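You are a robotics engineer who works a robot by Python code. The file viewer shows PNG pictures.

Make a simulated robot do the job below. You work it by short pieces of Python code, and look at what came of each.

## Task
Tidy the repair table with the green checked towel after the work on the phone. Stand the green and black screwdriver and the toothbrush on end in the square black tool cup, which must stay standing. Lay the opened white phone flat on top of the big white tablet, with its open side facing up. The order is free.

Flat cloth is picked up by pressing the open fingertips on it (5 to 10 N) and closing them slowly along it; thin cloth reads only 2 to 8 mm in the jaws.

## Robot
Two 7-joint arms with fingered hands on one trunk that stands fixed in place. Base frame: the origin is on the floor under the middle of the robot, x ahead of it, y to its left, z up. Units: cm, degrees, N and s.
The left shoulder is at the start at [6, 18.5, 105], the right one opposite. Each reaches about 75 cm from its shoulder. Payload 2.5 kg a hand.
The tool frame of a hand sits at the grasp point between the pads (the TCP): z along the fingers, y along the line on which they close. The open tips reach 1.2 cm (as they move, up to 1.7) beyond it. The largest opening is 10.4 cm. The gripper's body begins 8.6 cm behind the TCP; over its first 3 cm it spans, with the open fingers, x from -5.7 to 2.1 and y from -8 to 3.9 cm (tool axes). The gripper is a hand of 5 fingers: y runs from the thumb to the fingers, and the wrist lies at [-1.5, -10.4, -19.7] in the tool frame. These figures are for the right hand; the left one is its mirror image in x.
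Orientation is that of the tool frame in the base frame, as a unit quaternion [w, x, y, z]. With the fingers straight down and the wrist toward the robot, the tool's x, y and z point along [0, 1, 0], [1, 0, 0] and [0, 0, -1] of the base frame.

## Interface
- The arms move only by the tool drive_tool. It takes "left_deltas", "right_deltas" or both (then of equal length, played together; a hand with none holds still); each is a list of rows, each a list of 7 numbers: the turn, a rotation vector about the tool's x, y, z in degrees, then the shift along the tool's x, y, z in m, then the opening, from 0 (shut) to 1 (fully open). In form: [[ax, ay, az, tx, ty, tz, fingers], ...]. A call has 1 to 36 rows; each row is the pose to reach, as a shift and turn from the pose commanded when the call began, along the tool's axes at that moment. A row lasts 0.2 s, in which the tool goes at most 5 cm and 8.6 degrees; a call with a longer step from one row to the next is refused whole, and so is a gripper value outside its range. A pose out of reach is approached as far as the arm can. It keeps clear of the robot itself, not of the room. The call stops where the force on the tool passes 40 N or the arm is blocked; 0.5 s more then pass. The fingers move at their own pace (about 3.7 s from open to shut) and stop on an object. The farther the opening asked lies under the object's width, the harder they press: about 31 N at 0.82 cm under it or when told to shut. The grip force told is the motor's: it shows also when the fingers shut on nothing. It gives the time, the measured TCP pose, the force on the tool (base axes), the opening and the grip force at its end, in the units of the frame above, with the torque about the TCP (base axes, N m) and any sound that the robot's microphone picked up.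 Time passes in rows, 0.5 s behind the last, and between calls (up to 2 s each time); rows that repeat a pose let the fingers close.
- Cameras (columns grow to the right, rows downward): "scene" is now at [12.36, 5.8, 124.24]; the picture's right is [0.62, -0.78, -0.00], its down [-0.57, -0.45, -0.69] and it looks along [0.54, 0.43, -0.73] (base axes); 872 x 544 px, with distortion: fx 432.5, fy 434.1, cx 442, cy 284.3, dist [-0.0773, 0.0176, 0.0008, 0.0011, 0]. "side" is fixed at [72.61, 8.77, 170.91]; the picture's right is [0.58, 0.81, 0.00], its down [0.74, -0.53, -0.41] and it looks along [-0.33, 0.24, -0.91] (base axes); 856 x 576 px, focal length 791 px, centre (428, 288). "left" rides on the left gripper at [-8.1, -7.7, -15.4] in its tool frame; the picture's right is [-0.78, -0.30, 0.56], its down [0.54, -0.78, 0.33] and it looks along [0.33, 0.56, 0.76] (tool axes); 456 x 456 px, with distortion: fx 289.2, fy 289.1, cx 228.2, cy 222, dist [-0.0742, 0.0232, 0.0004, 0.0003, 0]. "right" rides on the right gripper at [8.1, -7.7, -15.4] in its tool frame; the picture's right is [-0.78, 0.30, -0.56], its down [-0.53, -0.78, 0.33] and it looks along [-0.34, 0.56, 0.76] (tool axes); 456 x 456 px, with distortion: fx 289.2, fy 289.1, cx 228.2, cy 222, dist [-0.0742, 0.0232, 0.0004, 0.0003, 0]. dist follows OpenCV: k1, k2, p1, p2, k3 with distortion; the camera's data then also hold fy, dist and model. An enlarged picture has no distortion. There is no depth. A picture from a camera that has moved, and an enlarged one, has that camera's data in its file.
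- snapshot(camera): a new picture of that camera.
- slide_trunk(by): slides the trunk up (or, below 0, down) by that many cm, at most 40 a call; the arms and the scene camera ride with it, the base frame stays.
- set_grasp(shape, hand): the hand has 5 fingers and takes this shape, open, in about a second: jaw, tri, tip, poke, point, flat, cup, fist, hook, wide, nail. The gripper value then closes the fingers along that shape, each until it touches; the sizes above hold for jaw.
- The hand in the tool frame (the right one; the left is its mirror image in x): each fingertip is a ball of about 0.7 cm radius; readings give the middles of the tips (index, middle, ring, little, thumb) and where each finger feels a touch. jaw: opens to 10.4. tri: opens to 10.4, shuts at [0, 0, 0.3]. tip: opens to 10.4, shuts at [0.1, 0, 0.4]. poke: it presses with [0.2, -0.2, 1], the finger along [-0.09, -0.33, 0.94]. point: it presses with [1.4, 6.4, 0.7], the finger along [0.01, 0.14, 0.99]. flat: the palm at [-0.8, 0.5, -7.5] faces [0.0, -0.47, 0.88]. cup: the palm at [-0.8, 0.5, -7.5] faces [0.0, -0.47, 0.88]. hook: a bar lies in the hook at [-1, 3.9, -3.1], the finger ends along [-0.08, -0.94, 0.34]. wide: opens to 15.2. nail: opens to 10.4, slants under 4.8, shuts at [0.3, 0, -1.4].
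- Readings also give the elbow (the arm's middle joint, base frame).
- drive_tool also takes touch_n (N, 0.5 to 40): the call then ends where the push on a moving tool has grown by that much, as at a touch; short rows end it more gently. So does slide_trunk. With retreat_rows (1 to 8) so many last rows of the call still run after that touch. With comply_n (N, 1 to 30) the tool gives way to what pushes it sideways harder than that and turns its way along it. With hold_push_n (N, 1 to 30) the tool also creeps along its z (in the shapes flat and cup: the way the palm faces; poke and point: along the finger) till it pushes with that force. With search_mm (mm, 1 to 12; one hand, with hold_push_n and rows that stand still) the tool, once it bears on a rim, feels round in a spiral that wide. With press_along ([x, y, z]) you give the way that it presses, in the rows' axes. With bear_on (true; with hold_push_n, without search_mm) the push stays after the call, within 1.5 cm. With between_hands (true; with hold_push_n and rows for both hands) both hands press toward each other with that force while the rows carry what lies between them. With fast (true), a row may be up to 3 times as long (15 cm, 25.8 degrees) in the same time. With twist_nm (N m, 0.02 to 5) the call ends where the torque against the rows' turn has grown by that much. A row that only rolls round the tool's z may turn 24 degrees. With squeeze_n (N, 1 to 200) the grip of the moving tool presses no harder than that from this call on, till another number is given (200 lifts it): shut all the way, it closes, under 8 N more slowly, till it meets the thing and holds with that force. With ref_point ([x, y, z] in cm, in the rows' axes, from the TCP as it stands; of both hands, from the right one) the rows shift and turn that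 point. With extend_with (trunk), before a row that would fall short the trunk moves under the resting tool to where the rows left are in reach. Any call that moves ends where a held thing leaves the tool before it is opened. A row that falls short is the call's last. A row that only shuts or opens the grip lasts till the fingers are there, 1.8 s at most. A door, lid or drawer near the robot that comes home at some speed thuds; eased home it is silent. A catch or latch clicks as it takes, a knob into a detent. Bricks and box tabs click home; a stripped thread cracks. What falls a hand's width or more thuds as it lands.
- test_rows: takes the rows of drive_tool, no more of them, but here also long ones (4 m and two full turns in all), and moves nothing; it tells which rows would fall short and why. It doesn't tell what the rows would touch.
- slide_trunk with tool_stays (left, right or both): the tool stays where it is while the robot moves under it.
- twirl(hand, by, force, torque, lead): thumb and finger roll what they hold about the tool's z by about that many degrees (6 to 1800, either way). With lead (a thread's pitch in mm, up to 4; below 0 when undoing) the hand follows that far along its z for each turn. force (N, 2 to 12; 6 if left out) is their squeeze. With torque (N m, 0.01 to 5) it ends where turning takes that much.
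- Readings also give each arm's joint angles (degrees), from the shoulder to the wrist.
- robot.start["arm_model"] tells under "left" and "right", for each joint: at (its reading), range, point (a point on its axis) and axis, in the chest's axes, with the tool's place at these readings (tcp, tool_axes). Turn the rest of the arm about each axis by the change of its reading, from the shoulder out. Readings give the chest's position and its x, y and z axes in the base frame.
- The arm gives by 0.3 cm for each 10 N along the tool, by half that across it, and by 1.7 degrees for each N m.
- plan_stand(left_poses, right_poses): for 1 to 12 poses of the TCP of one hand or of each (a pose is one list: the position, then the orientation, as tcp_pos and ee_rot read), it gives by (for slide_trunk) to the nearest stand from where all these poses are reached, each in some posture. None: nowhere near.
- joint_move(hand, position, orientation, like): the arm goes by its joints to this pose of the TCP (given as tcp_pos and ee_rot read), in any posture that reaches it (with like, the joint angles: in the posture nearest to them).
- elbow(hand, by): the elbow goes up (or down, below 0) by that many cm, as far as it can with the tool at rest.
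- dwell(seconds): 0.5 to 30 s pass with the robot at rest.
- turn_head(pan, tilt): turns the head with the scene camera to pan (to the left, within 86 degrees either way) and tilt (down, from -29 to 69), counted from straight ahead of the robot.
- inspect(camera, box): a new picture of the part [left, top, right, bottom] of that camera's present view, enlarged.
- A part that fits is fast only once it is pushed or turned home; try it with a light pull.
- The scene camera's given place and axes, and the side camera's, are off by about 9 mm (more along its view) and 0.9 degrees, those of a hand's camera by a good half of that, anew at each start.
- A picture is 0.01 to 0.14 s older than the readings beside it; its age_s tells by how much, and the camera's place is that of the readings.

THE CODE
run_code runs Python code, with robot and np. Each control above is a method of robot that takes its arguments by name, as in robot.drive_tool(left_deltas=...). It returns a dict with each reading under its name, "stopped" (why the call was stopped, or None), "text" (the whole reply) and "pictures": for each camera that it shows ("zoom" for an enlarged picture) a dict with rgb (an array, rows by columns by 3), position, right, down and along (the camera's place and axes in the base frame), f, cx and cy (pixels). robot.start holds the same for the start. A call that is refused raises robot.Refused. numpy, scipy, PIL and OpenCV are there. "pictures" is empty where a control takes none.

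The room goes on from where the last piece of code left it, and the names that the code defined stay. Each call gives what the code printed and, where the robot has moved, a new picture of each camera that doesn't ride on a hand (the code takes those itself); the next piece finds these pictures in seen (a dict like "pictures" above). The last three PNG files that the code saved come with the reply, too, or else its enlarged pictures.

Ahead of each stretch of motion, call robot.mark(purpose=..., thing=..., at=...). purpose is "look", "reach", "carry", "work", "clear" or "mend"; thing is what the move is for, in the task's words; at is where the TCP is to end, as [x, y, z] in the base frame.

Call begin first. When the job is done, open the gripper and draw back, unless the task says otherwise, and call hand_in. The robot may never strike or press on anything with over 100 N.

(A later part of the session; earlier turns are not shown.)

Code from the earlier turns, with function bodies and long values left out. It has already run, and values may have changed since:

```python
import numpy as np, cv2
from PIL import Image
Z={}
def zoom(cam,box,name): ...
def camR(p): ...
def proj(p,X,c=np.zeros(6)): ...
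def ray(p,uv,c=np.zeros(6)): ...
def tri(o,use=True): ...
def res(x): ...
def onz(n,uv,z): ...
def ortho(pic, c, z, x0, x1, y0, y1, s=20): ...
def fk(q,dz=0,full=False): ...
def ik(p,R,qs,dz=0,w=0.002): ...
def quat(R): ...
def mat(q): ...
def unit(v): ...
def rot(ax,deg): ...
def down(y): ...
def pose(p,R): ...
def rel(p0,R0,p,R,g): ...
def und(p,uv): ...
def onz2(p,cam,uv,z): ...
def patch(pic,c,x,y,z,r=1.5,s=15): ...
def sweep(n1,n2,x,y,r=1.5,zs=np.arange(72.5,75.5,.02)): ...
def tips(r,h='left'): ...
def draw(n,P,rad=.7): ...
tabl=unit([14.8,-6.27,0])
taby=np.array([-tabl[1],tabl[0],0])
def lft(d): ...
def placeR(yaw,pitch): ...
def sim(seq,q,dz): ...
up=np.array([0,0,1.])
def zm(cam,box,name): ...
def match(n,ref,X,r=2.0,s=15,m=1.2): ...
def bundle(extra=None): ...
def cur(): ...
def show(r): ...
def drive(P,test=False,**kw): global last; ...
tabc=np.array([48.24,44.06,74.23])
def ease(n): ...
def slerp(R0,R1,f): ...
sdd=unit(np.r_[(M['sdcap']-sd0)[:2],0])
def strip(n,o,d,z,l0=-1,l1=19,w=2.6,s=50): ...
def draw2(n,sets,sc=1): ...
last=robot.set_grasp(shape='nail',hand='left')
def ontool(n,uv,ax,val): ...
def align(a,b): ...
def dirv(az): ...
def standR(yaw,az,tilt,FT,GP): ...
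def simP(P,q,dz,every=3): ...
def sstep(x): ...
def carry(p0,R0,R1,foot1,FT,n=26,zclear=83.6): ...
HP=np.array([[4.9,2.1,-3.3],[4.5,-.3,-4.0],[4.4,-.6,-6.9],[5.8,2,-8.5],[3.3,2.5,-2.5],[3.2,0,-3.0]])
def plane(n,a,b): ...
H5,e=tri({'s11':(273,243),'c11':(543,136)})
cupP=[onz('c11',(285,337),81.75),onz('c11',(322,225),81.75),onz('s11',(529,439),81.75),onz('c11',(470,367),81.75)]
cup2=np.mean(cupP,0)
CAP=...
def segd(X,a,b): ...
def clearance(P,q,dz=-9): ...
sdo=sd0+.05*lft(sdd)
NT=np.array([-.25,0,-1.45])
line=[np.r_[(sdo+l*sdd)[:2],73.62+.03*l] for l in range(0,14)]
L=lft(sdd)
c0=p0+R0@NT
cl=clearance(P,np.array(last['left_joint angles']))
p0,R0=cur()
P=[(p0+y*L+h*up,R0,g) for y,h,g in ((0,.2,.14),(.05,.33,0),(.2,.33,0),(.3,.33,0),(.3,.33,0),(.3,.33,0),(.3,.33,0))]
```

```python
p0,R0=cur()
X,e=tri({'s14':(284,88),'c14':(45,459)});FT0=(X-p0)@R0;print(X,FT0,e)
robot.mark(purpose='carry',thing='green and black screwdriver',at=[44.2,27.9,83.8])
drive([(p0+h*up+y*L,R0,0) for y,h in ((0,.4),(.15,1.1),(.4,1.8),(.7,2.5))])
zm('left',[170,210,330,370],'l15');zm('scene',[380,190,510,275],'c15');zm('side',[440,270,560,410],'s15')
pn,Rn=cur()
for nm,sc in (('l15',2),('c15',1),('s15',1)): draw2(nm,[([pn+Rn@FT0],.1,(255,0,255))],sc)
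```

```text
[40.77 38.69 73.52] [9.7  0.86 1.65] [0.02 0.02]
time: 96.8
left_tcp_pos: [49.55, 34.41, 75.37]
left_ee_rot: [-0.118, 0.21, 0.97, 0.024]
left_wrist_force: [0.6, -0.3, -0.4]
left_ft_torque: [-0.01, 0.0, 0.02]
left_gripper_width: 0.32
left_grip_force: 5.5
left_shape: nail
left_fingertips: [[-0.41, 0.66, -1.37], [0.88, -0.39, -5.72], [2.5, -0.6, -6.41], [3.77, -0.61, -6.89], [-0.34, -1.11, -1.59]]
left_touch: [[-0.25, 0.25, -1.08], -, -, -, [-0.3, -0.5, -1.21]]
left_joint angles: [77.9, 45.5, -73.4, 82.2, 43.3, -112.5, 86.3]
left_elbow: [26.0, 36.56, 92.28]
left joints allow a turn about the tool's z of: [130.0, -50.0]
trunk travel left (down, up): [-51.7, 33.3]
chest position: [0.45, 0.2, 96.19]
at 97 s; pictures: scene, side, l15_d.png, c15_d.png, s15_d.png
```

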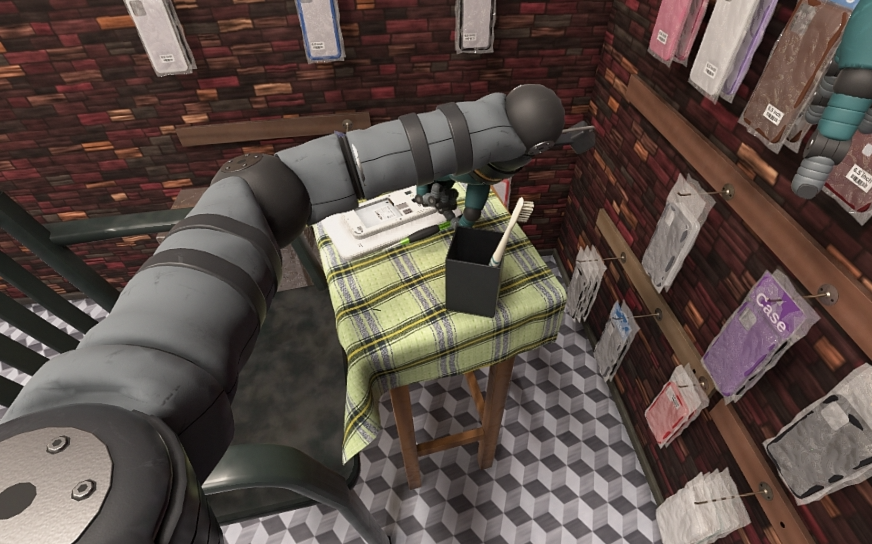

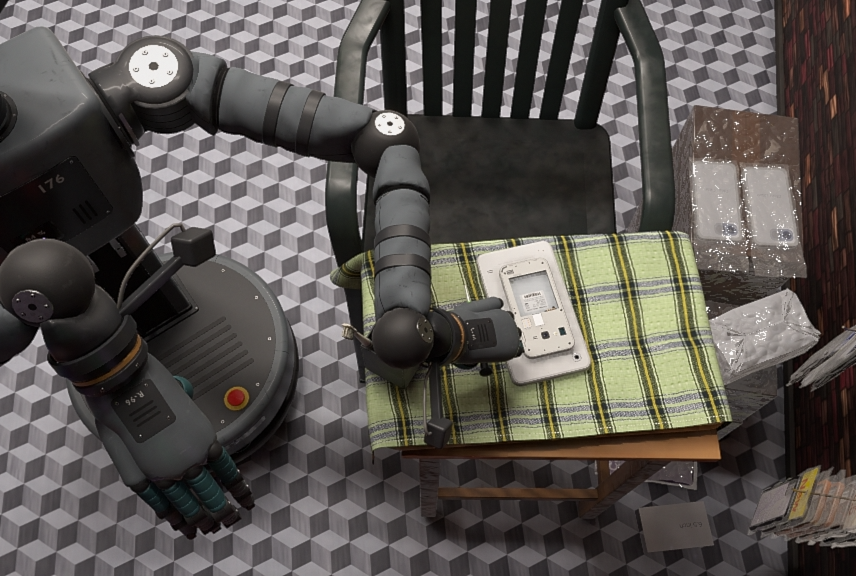

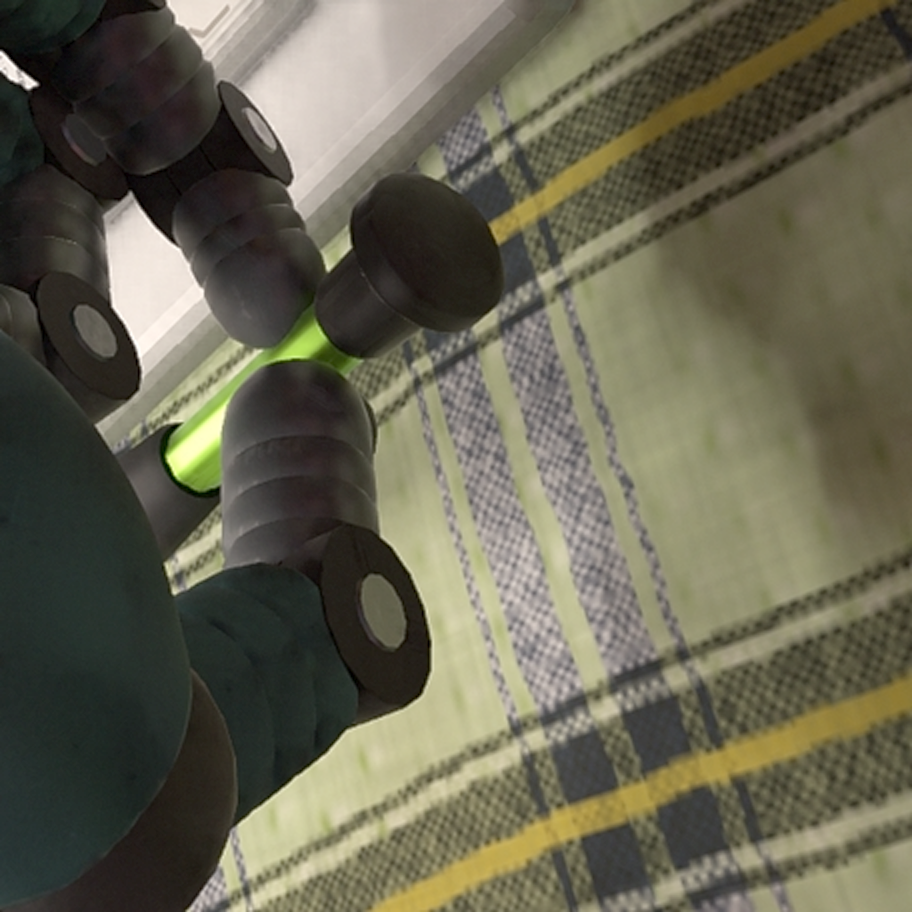

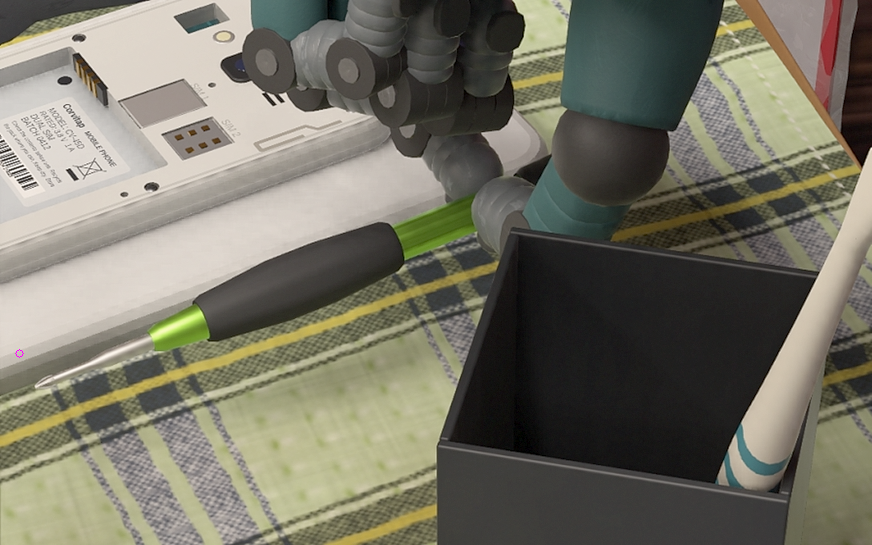

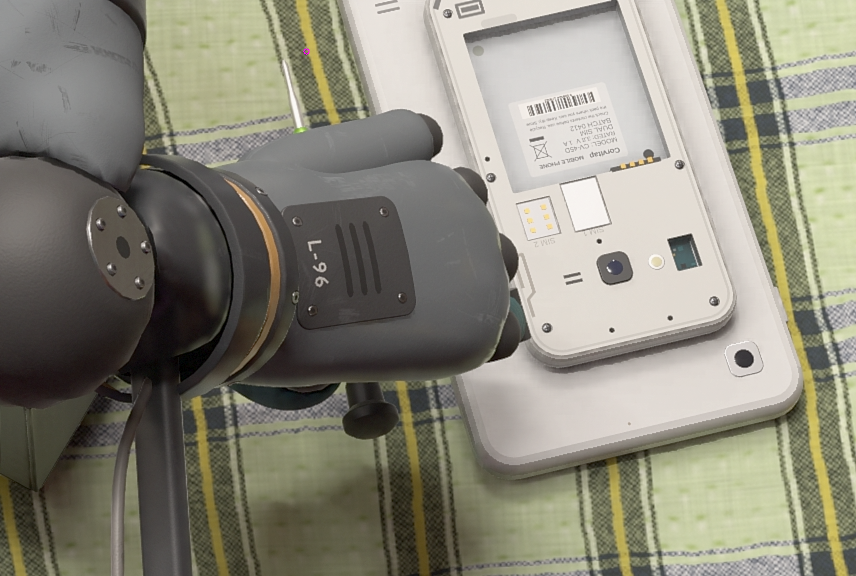

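```python
X,e=tri({'s15':(284,60),'c15':(36,387)});FT=(X-pn)@Rn;GP=np.array([-.3,-.12,-1.15]);print(FT,e,np.linalg.norm(FT-GP))
azB=np.degrees(np.arctan2(*(cupP[1]-cupP[3])[1::-1]));print(azB)
R1,u=standR(-106,azB,5,FT,GP)
P=carry(pn,Rn,R1,cup2+1.5*up+dirv(azB)*1.3,FT,n=24,zclear=84.2)
qn=np.array(last['left_joint angles'])
cl=clearance(P,qn);print(cl.min(0),cl.max(0));print([round(float((p+R@GP)[2]),1) for p,R,g in P])
R2,u=standR(-106,azB,9,FT,GP);f=cup2+1.75*dirv(azB);f[2]=73.4
P2=[(P[-1][0]+(f-R2@FT-P[-1][0])*k,slerp(R1,R2,k),0) for k in (.25,.5,.75,1)]
simP(P+P2,qn,-9,4);drive(P+P2,True);print(clearance(P+P2,qn)[-4:])
print((P2[-1][0]+HP@R2.T-cup2)@np.array([dirv(azB),dirv(azB-90),up]).T)
```

```text
[9.58 0.15 2.03] [0.01 0.01] 10.380265464887154
70.76997343420882
[   4.61    1.42    0.     44.74 -112.42   10.35] [  9.31  10.41   0.   147.03 -73.59  84.36]
[77.8, 79.2, 80.7, 82.1, 83.6, 85.1, 86.4, 87.7, 88.9, 89.9, 90.8, 91.5, 92.1, 92.7, 93.1, 93.5, 93.9, 94.1, 94.1, 94.1, 93.9, 93.8, 93.7, 93.6]
3 [  82.   52.  -66.   89.   52. -111.   80.] 0.0 elb [24. 39. 94.] wr [ 45.  26. 102.]
7 [  83.   62.  -55.   93.   67. -104.   71.] 0.0 elb [20. 41. 95.] wr [ 41.  32. 108.]
11 [ 78.  71. -46.  91.  89. -92.  59.] 0.0 elb [16. 44. 95.] wr [ 37.  39. 109.]
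15 [ 68.  77. -40.  87. 113. -79.  43.] 0.0 elb [13. 44. 95.] wr [ 36.  44. 106.]
19 [ 56.  76. -36.  81. 135. -74.  24.] 0.0 elb [13. 44. 93.] wr [ 38.  47. 101.]
23 [ 50.  70. -33.  72. 147. -79.  10.] 0.0 elb [15. 44. 91.] wr [39. 48. 96.]
27 [ 39.  64. -34.  61. 151. -81.  -5.] 0.0 elb [15. 42. 87.] wr [40. 50. 85.]
every row is in reach
left fingertips at the last pose, as now bent (base frame): [[45.5, 28.9, 83.8], [45.7, 33.4, 83.2], [45.7, 34.4, 81.8], [45.8, 35.1, 80.7], [43.8, 29.6, 83.8]]
[[  7.18   5.36   0.   148.66 -78.52   6.15]
 [  6.86   3.39   0.   149.78 -78.89   2.16]
 [  6.54   2.2    0.   150.39 -79.85  -1.61]
 [  6.23   0.95   0.   150.52 -81.41  -5.21]]
[[ 6.4   1.9  -2.98]
 [ 6.9  -0.51 -2.39]
 [ 9.74 -0.94 -1.84]
 [11.66  1.52 -3.07]
 [ 5.39  2.4  -1.54]
 [ 5.74 -0.11 -1.27]]
at 97 s; pictures: scene, side
```

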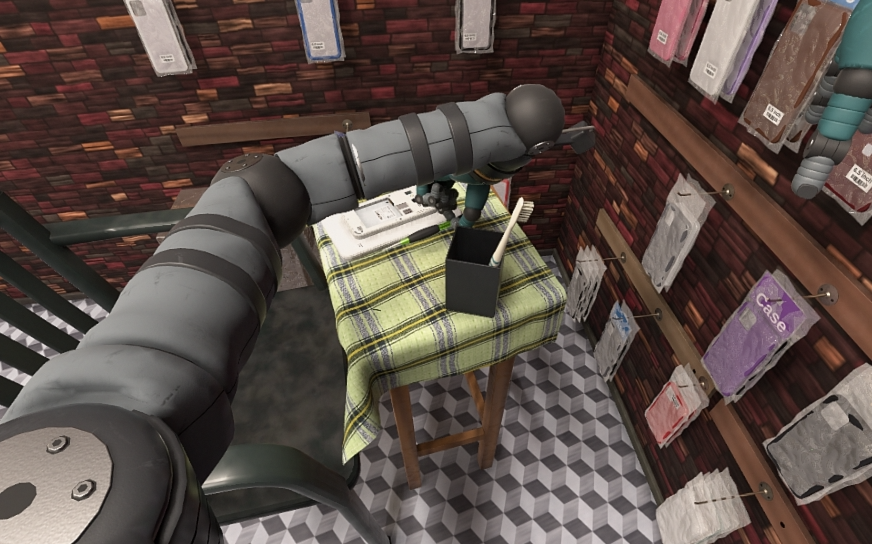

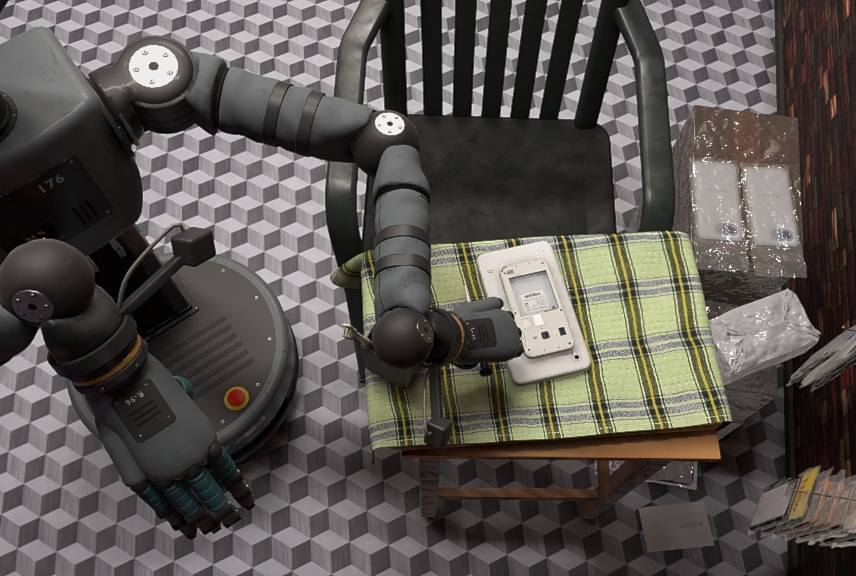

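```python
robot.mark(purpose='carry',thing='green and black screwdriver',at=[float(v) for v in P2[-1][0]])
drive(P)
zm('left',[170,210,330,370],'l15');zm('scene',[410,110,560,300],'c15');zm('side',[340,250,490,390],'s15')
pn,Rn=cur();ax=[pn+Rn@(FT+(GP-FT)*k) for k in np.linspace(0,1.28,9)]
for nm,sc in (('l15',2),('c15',1),('s15',1)): draw2(nm,[(ax+cupP,.08,(255,0,255))],sc)
```

```text
time: 102.1
left_tcp_pos: [44.09, 26.8, 93.07]
left_ee_rot: [0.366, 0.621, 0.476, -0.504]
left_wrist_force: [0.3, 1.3, -0.8]
left_ft_torque: [0.0, 0.01, 0.03]
left_gripper_width: 0.2
left_grip_force: 5.2
left_shape: nail
left_fingertips: [[-0.46, 0.56, -1.4], [0.76, -0.3, -5.71], [2.44, -0.49, -6.43], [3.77, -0.61, -6.89], [-0.35, -1.06, -1.45]]
left_touch: [[-0.07, 0.09, -0.93], -, -, -, [-0.3, -0.49, -1.15]]
left_joint angles: [51.1, 71.8, -35.5, 73.5, 149.3, -77.5, 9.0]
left_elbow: [14.58, 43.51, 91.1]
left joints allow a turn about the tool's z of: [70.0, -80.0]
trunk travel left (down, up): [-51.7, 33.3]
chest position: [0.32, 0.31, 96.13]
at 102 s; pictures: scene, side, l15_d.png, c15_d.png, s15_d.png
```

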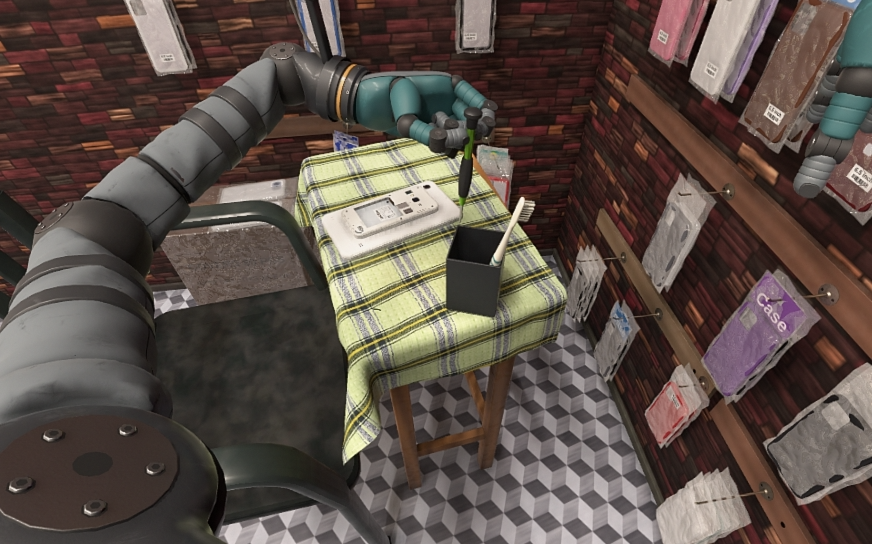

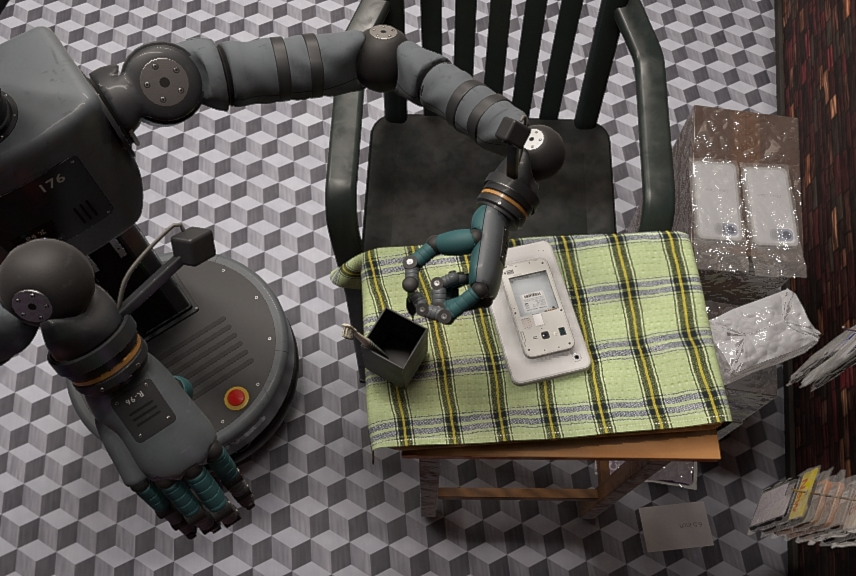

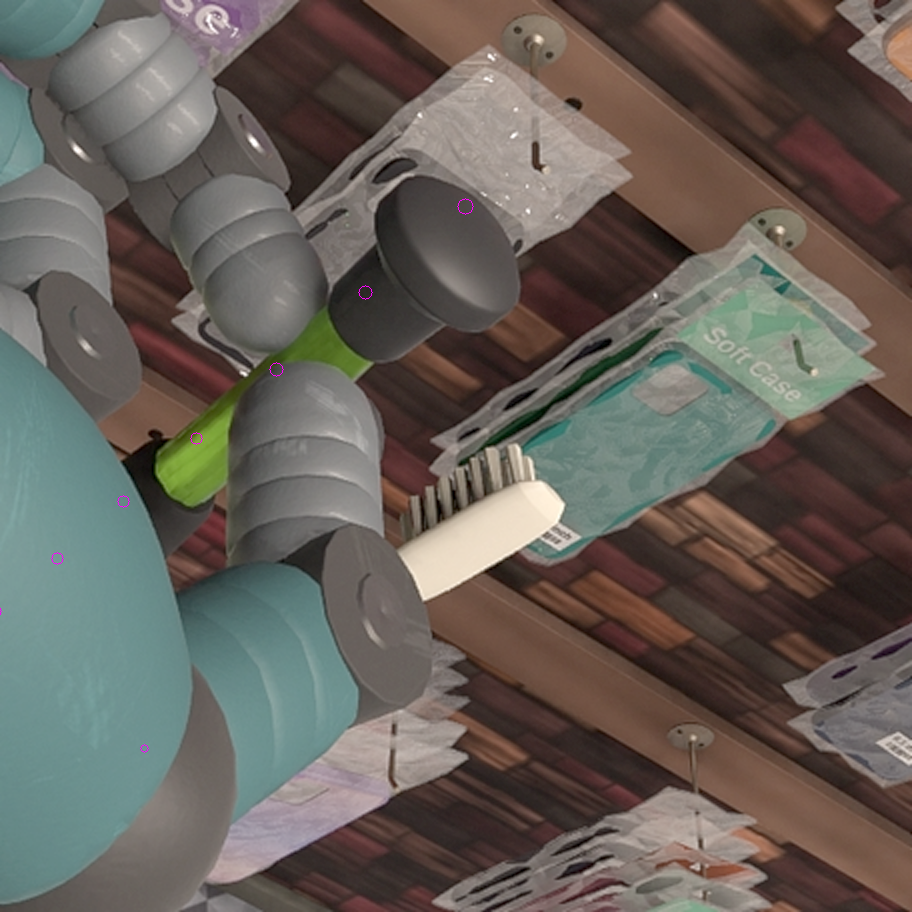

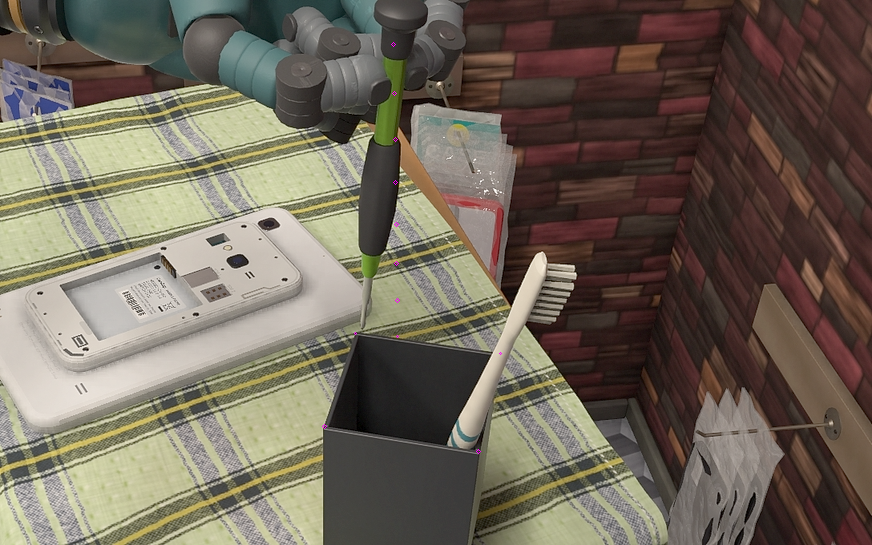

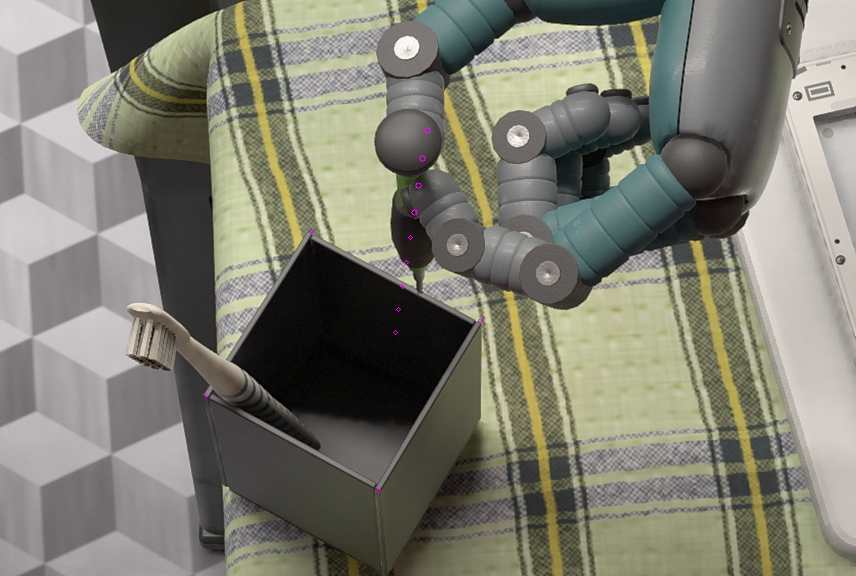

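```python
zm('side',[385,268,445,338],'s16');zm('scene',[440,100,500,235],'c16');
Image.fromarray((255*(Z['s16']['rgb']/255.)**.6).astype(np.uint8)).save('s16.png')
```

```text
at 102 s; pictures: c16.png, s16.png
```

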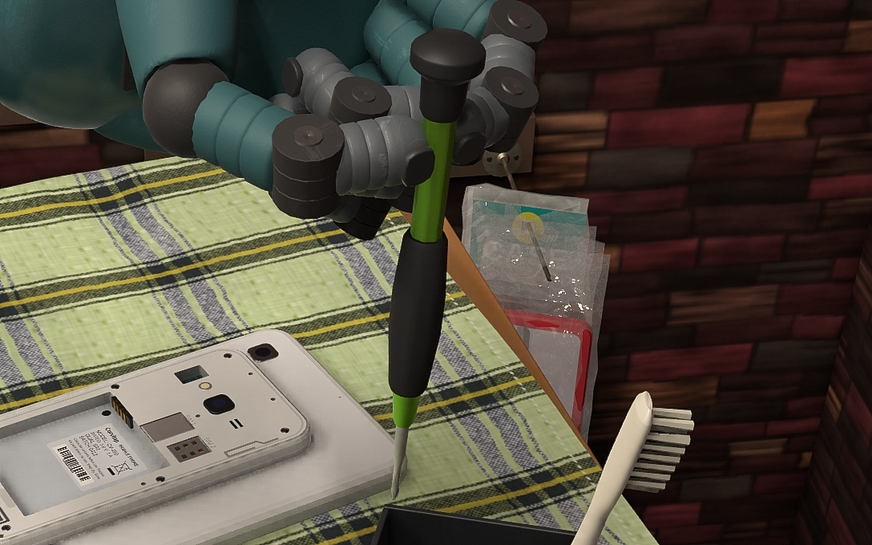

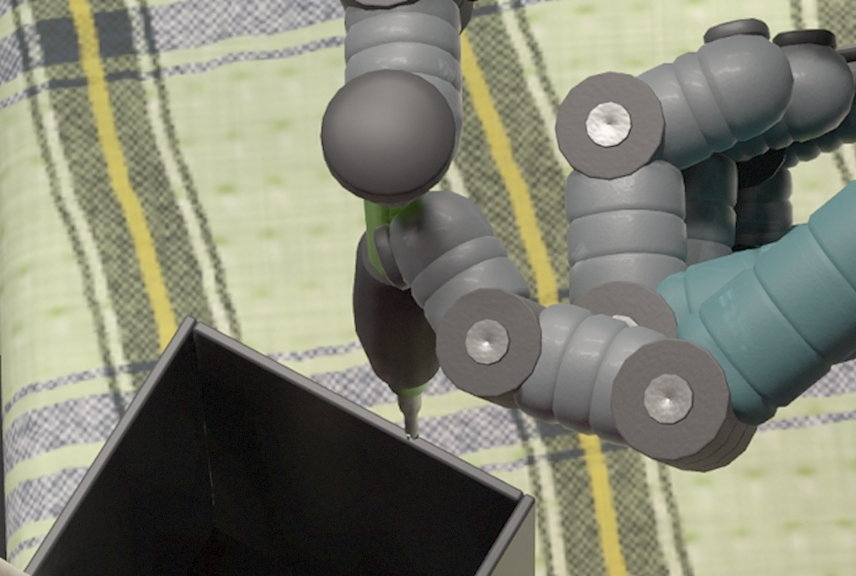

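```python
T,e=tri({'s16':(411,440),'c16':(394,499)});print(T,e)
K,e=tri({'s16':(388,134),'c16':(448,55)});print(K,e,np.linalg.norm(K-T))
FT=(T-pn)@Rn;HT=(K-pn)@Rn;u=unit(K-T);print(FT,HT,u,(T-cup2)@np.array([dirv(azB),dirv(azB-90),up]).T)
u1=dirv(azB)*np.sin(np.radians(8))+up*np.cos(np.radians(8));R2=align(u,u1)@Rn
f=cup2+1.6*dirv(azB);f[2]=73.4
P=[];n=12
for t in np.arange(1,n+1)/n:
    R=slerp(Rn,R2,sstep(t/.8));s=sstep(t/.35)
    q=T+(f-.5*np.sin(np.pi*t)*dirv(azB)-T)*s;q[2]=T[2]+(74.0-T[2])*(.7*sstep(t)+.3*t)
    P.append((q-R@FT,R,0))
P+=[(P[-1][0]-h*up,R2,0) for h in np.arange(.14,1.1,.09)]
qn=np.array(last['left_joint angles']);simP(P,qn,-9,6);drive(P,True);print(clearance(P,qn).min(0))
print((P[-1][0]+HP@R2.T-cup2)@np.array([dirv(azB),dirv(azB-90),up]).T)
print([round(float((P[-1][0]+R2@np.array(a))[2]-r),1) for a,b,r in CAP])
```

```text
[43.52 28.27 83.35] [0.03 0.03]
[44.17 27.61 96.1 ] [0. 0.] 12.785285124258097
[ 9.78 -0.72  0.97] [-2.77 -0.22 -1.46] [ 0.05 -0.05  1.  ] [ 2.56 -0.72  1.6 ]
5 [ 41.  68. -35.  69. 156. -76.  -1.] 0.0 elb [15. 43. 89.] wr [40. 48. 89.]
11 [ 37.  63. -35.  60. 158. -81.  -9.] 0.0 elb [15. 42. 86.] wr [40. 49. 83.]
17 [ 37.  62. -35.  59. 158. -82. -10.] 0.0 elb [16. 42. 86.] wr [40. 49. 82.]
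22 [ 37.  62. -35.  58. 158. -82. -10.] 0.0 elb [16. 42. 86.] wr [40. 49. 82.]
every row is in reach
left fingertips at the last pose, as now bent (base frame): [[45.2, 28.6, 83.3], [45.5, 33.0, 82.3], [45.6, 33.8, 80.5], [45.7, 34.4, 79.5], [43.6, 29.1, 83.2]]
[  5.88   0.33   0.   148.53 -81.88 -10.2 ]
[[ 5.77  2.4  -3.62]
 [ 6.3  -0.04 -3.25]
 [ 9.16 -0.53 -3.01]
 [10.99  2.   -4.25]
 [ 4.91  2.81 -2.05]
 [ 5.25  0.28 -2.  ]]
[78.3, 81.3, 82.2, 82.1, 77.9, 77.6, 78.1, 81.1, 82.3, 89.3]
at 102 s; pictures: scene, side
```

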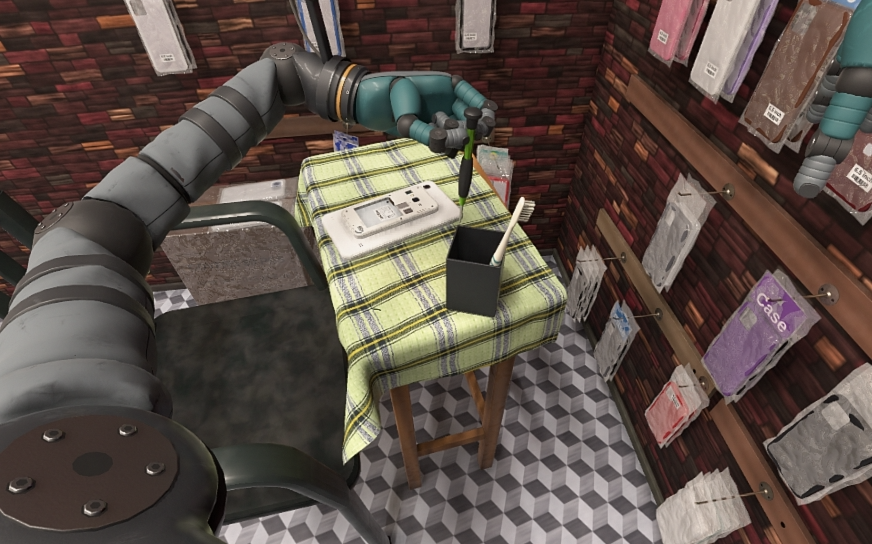

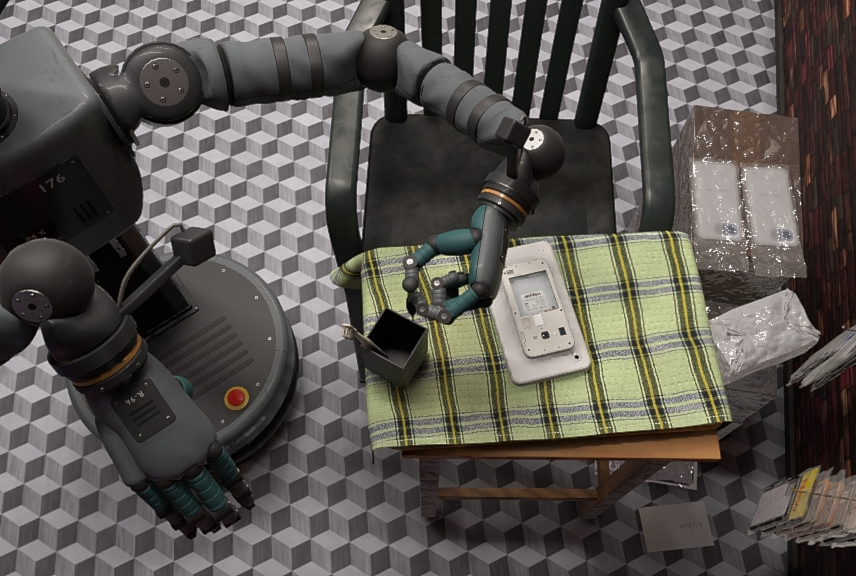

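```python
robot.mark(purpose='carry',thing='green and black screwdriver',at=[float(v) for v in f-R2@FT])
drive(P,touch_n=1.3)
pn,Rn=cur();print(pn+Rn@FT,(pn+Rn@FT-cup2)@np.array([dirv(azB),dirv(azB-90),up]).T)
zm('left',[170,210,330,370],'l15');zm('scene',[400,160,540,300],'c15');zm('side',[355,285,475,390],'s15')
ax=[pn+Rn@(FT+(HT-FT)*k) for k in np.linspace(0,1,9)]
for nm,sc in (('l15',2),('c15',1),('s15',1)): draw2(nm,[(ax+cupP,.08,(255,0,255))],sc)
```

```text
time: 108.1
left_tcp_pos: [44.39, 27.5, 83.25]
left_ee_rot: [0.423, 0.584, 0.432, -0.543]
left_wrist_force: [-0.1, 1.0, 0.3]
left_ft_torque: [-0.01, 0.03, 0.01]
left_gripper_width: 0.2
left_grip_force: 5.4
left_shape: nail
left_fingertips: [[-0.46, 0.56, -1.4], [0.76, -0.3, -5.71], [2.44, -0.49, -6.43], [3.77, -0.61, -6.89], [-0.35, -1.06, -1.45]]
left_touch: [[-0.08, 0.09, -0.96], -, -, -, [-0.28, -0.49, -1.2]]
left_joint angles: [28.4, 55.9, -13.9, 61.7, 143.5, -84.4, -2.0]
left_elbow: [15.06, 40.63, 83.69]
left joints allow a turn about the tool's z of: [40.0, -90.0]
trunk travel left (down, up): [-51.7, 33.3]
chest position: [0.32, 0.27, 96.23]
stopped in row 20 (left hand): the force on the tool changed by as much as was asked; the commanded pose now lies on the row's line, as far along as the tool got
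[43.82 27.2  73.42] [ 1.65 -0.09 -8.33]
at 108 s; pictures: scene, side, l15_d.png, c15_d.png, s15_d.png
```

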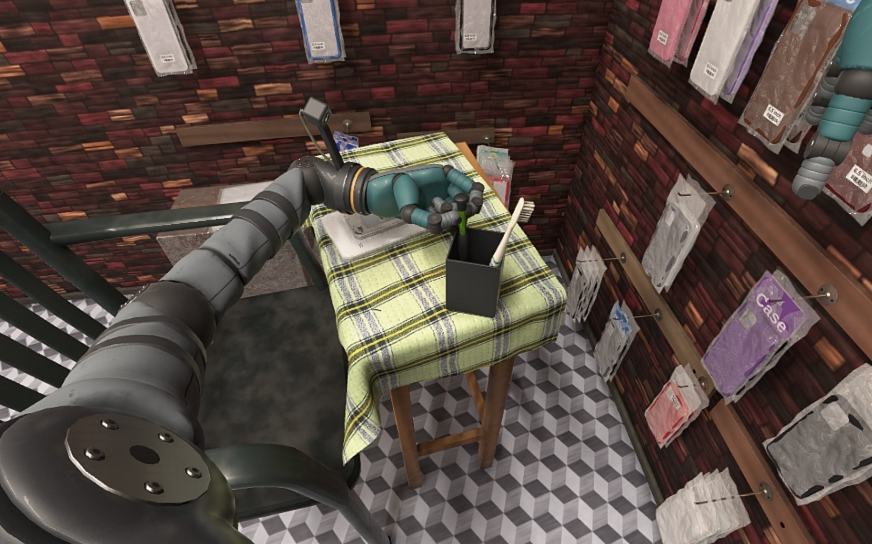

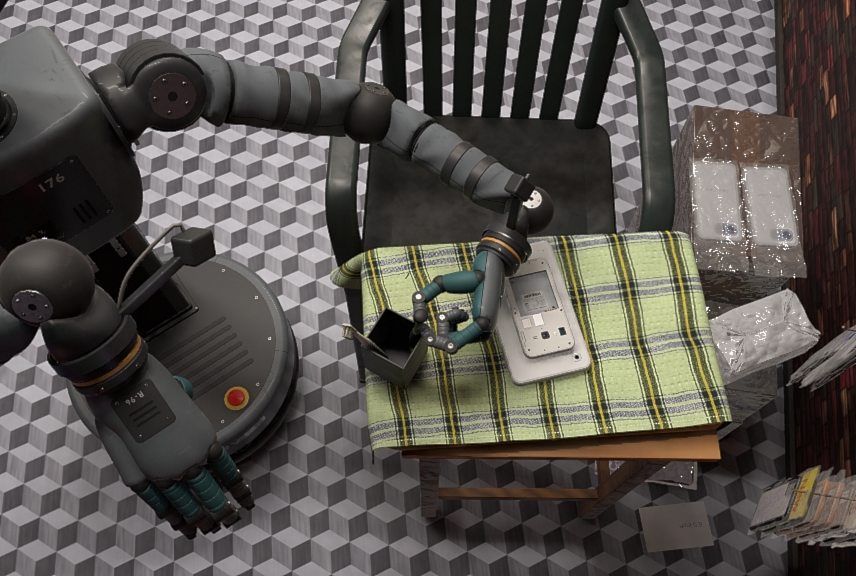

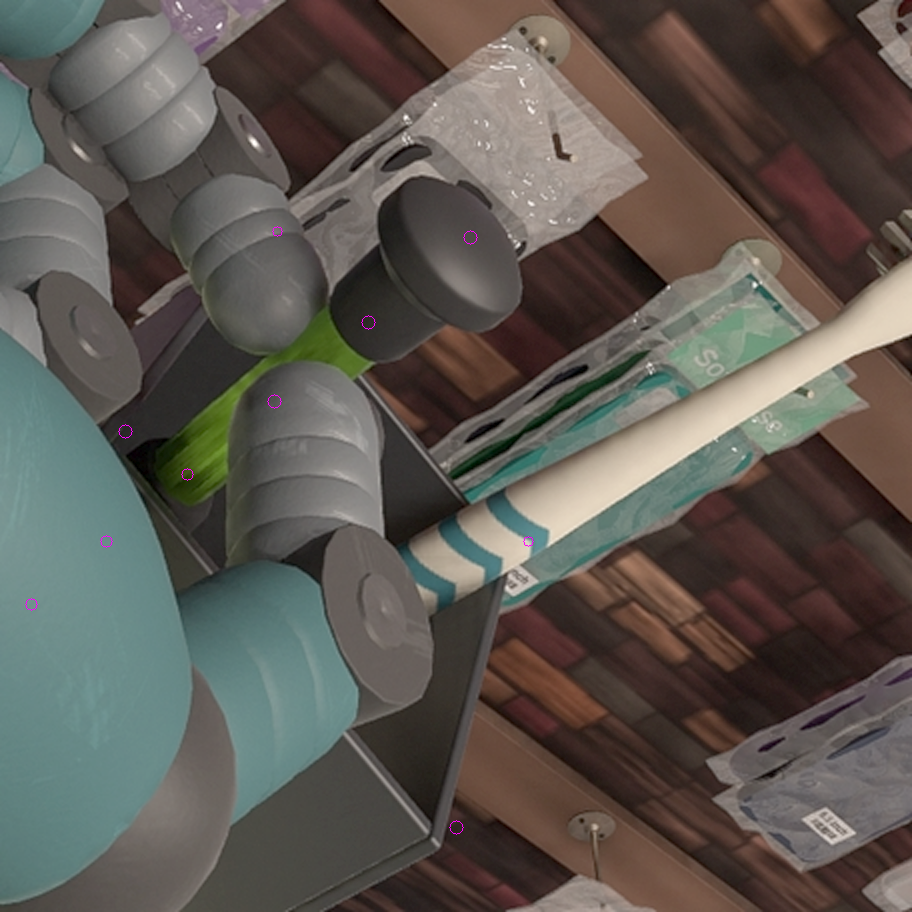

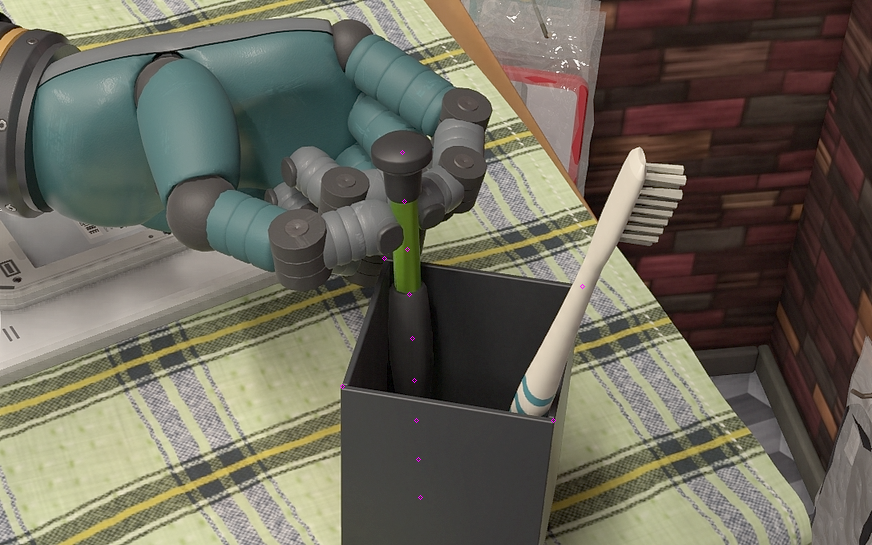

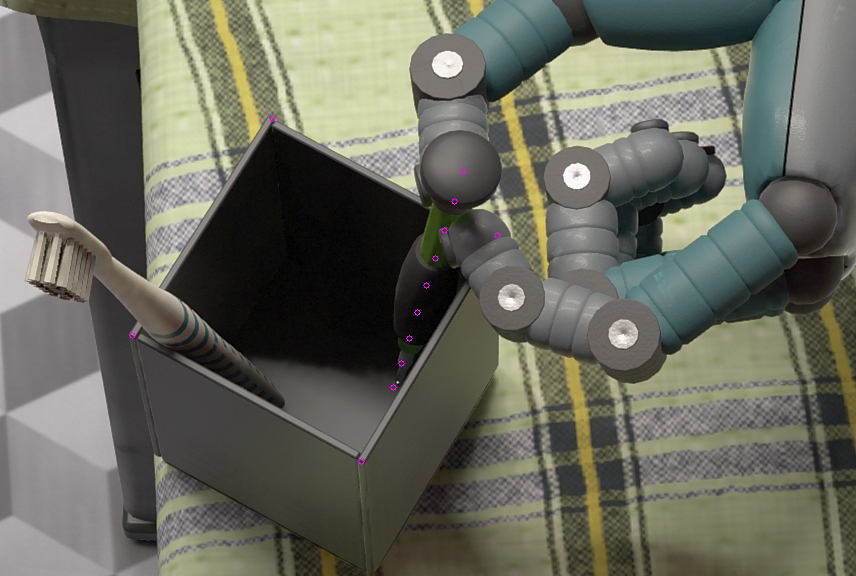

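```python
p0,R0=cur();bk=-R0[:,2]
t=p0+10*bk+13*up+np.array([-6,0,0])
robot.mark(purpose='clear',thing='green and black screwdriver',at=[float(v) for v in t])
P=[(p0,R0,g) for g in (.08,.14,.21,.28)]
c1=p0+7*bk+1*up;c2=t-6*up+np.array([3,0,0])
for s in ease(14):
    p=(1-s)**3*p0+3*s*(1-s)**2*c1+3*s*s*(1-s)*c2+s**3*t
    P.append((p,R0,.28+.72*float(np.clip((s-.3)/.7,0,1))))
print(clearance(P,np.array(last['left_joint angles'])).min(0));drive(P,True)
drive(P)
zm('scene',[420,170,560,320],'c17');zm('side',[330,290,450,395],'s17');zm('side',[340,220,740,490],'s18');
```

```text
[   6.02    0.7     0.    134.86 -108.2    -3.27]
every row is in reach
left fingertips at the last pose, as now bent (base frame): [[41.9, 38.2, 97.3], [42.2, 42.6, 96.3], [42.3, 43.4, 94.6], [42.4, 44.0, 93.5], [40.3, 38.7, 97.2]]
time: 114.0
left_tcp_pos: [40.95, 37.13, 96.71]
left_ee_rot: [0.423, 0.584, 0.431, -0.543]
left_wrist_force: [-0.3, -0.2, -0.3]
left_ft_torque: [-0.03, 0.0, 0.01]
left_gripper_width: 9.72
left_grip_force: 0.1
left_shape: nail
left_fingertips: [[0.02, 5.87, 0.2], [0.76, -0.32, -4.72], [2.56, -0.71, -5.42], [3.68, -0.85, -6.21], [-0.03, -5.99, 0.12]]
left_joint angles: [53.2, 64.4, -13.2, 44.7, 140.3, -104.9, 13.0]
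left_elbow: [16.84, 42.84, 90.48]
left joints allow a turn about the tool's z of: [40.0, -40.0]
trunk travel left (down, up): [-51.7, 33.3]
chest position: [0.32, 0.31, 96.23]
at 114 s; pictures: scene, side, c17.png, s17.png, s18.png
```

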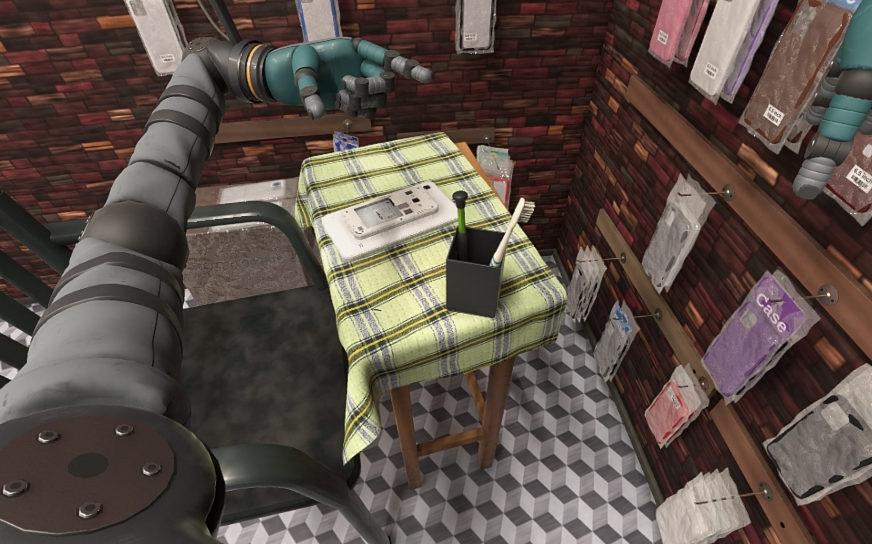

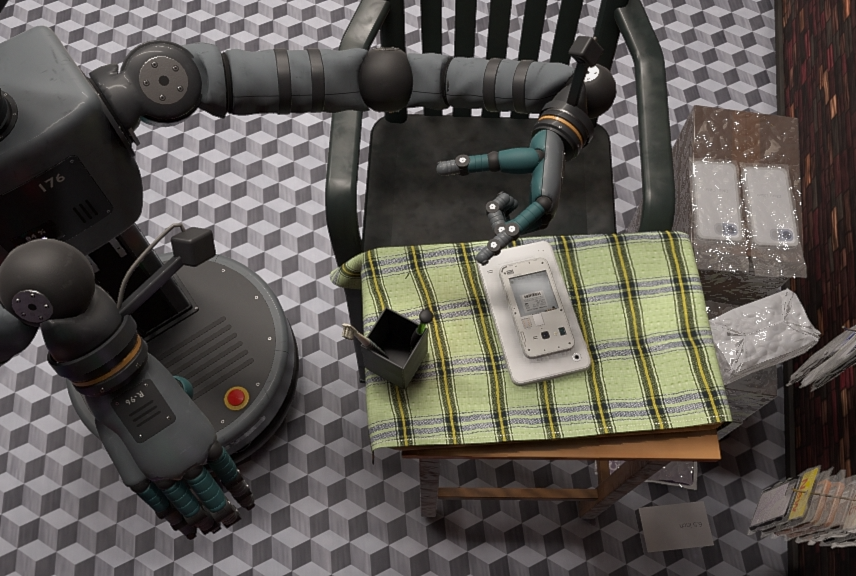

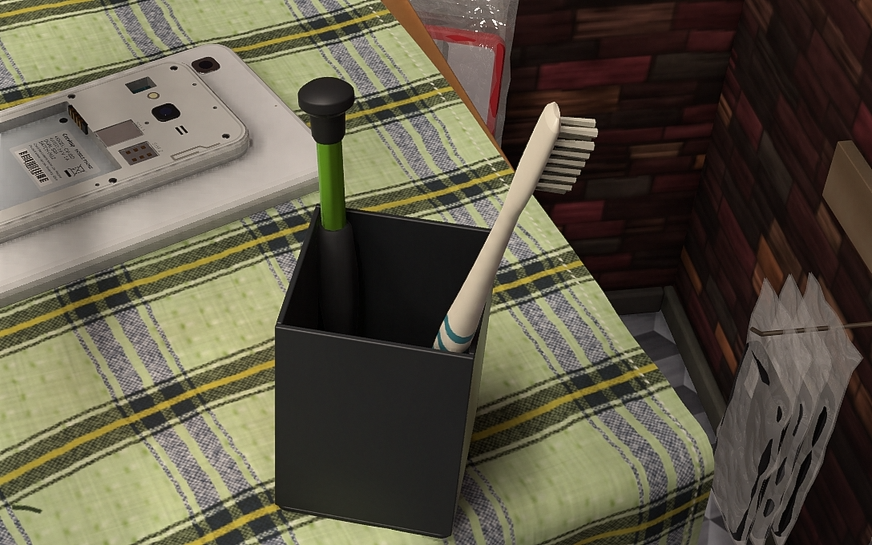

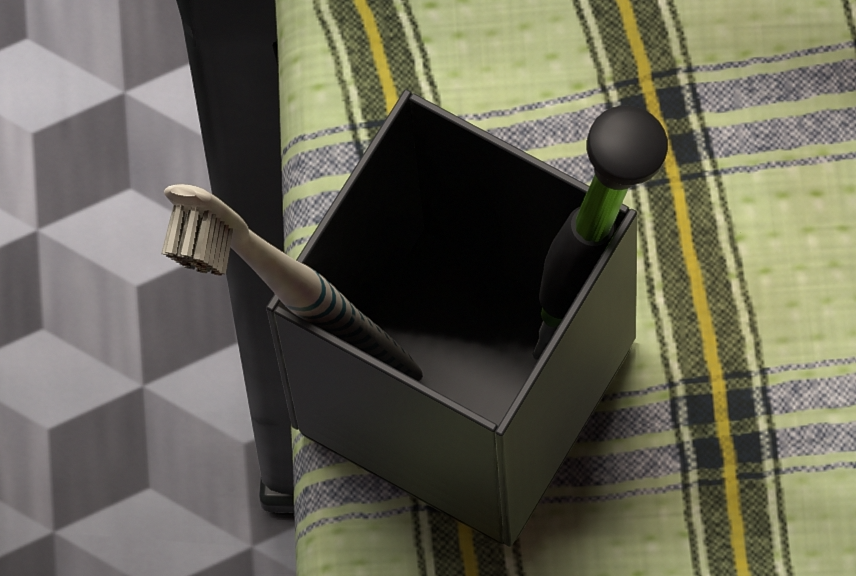

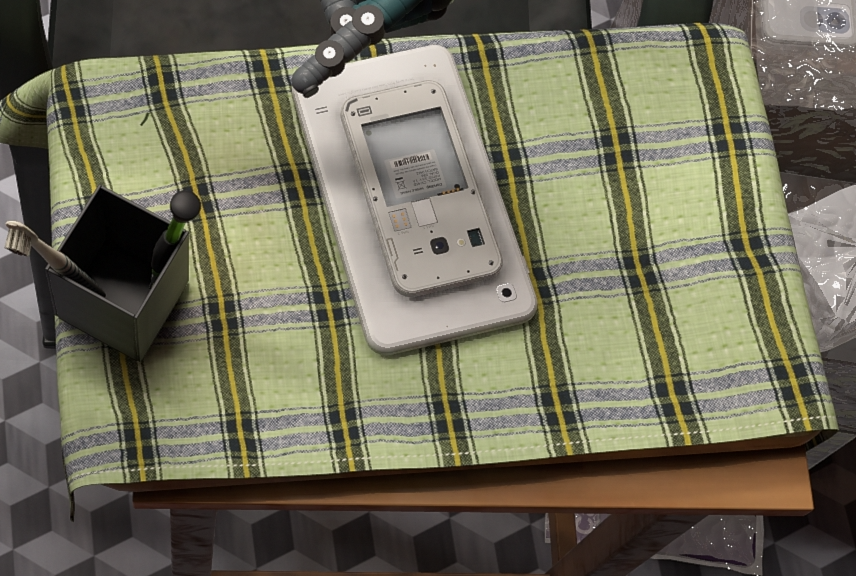

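```python
K,e=tri({'s17':(627,144),'c17':(326,96)});T=onz('s17',(535,356),73.45);print('screwdriver lean',np.degrees(np.arccos(unit(K-T)[2])),e)
Hh,e=tri({'s17':(181,191),'c17':(553,110)});Ff=onz('s17',(413,374),73.5);print('toothbrush lean',np.degrees(np.arccos(unit(Hh-Ff)[2])),'head moved',Hh-H5)
zm('scene',[315,165,475,270],'c19');zm('side',[455,230,625,395],'s19')
for l in (-5,5):
    for w in (-1.5,1.9):
        p=tabc+l*tabl+(w+.3)*taby;print('phone top',l,w,sweep('s19','c19',p[0],p[1],1.0,np.arange(74,76.5,.02)))
print('tablet camera moved',onz('s18',(506,292),74.28)-onz('a',(502,296),74.28))
```

```text
screwdriver lean 9.812573901252227 [0.01 0.01]
toothbrush lean 14.080401962792566 head moved [ 0.01 -0.02  0.02]
phone top -5 -1.5 (75.06, 0.64)
phone top -5 1.9 (75.04, 0.93)
phone top 5 -1.5 (75.06, 0.99)
phone top 5 1.9 (75.1, 0.93)
tablet camera moved [-0.06  0.36  0.  ]
at 117 s; pictures: c19.png, s19.png
```

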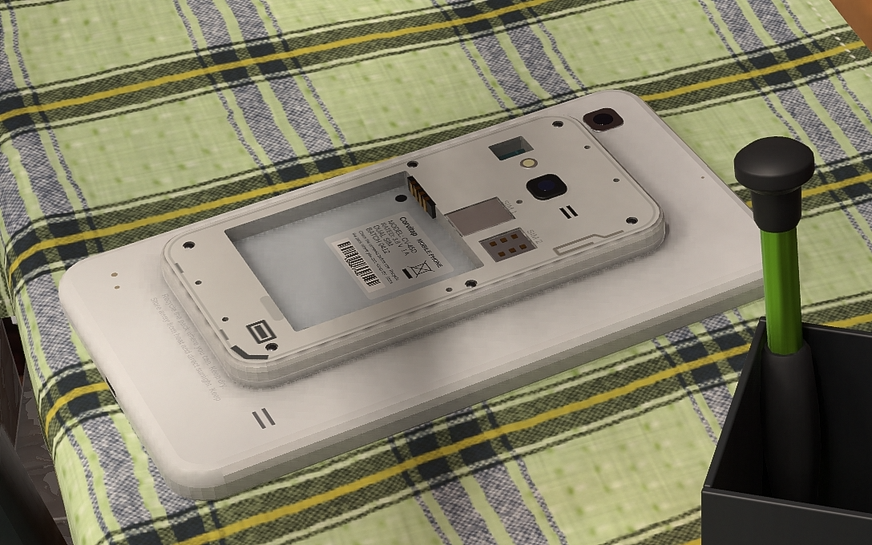

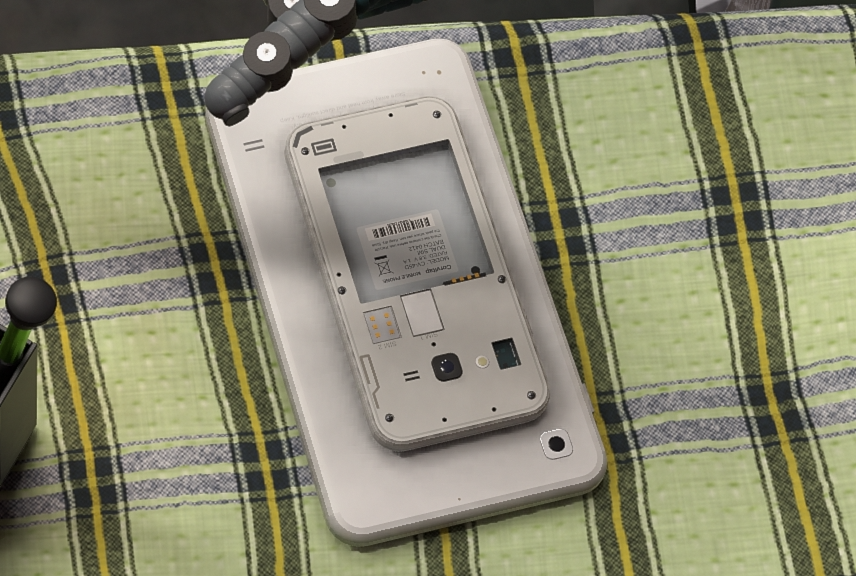

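Request:
hand_in()

```text
Handed in.
```

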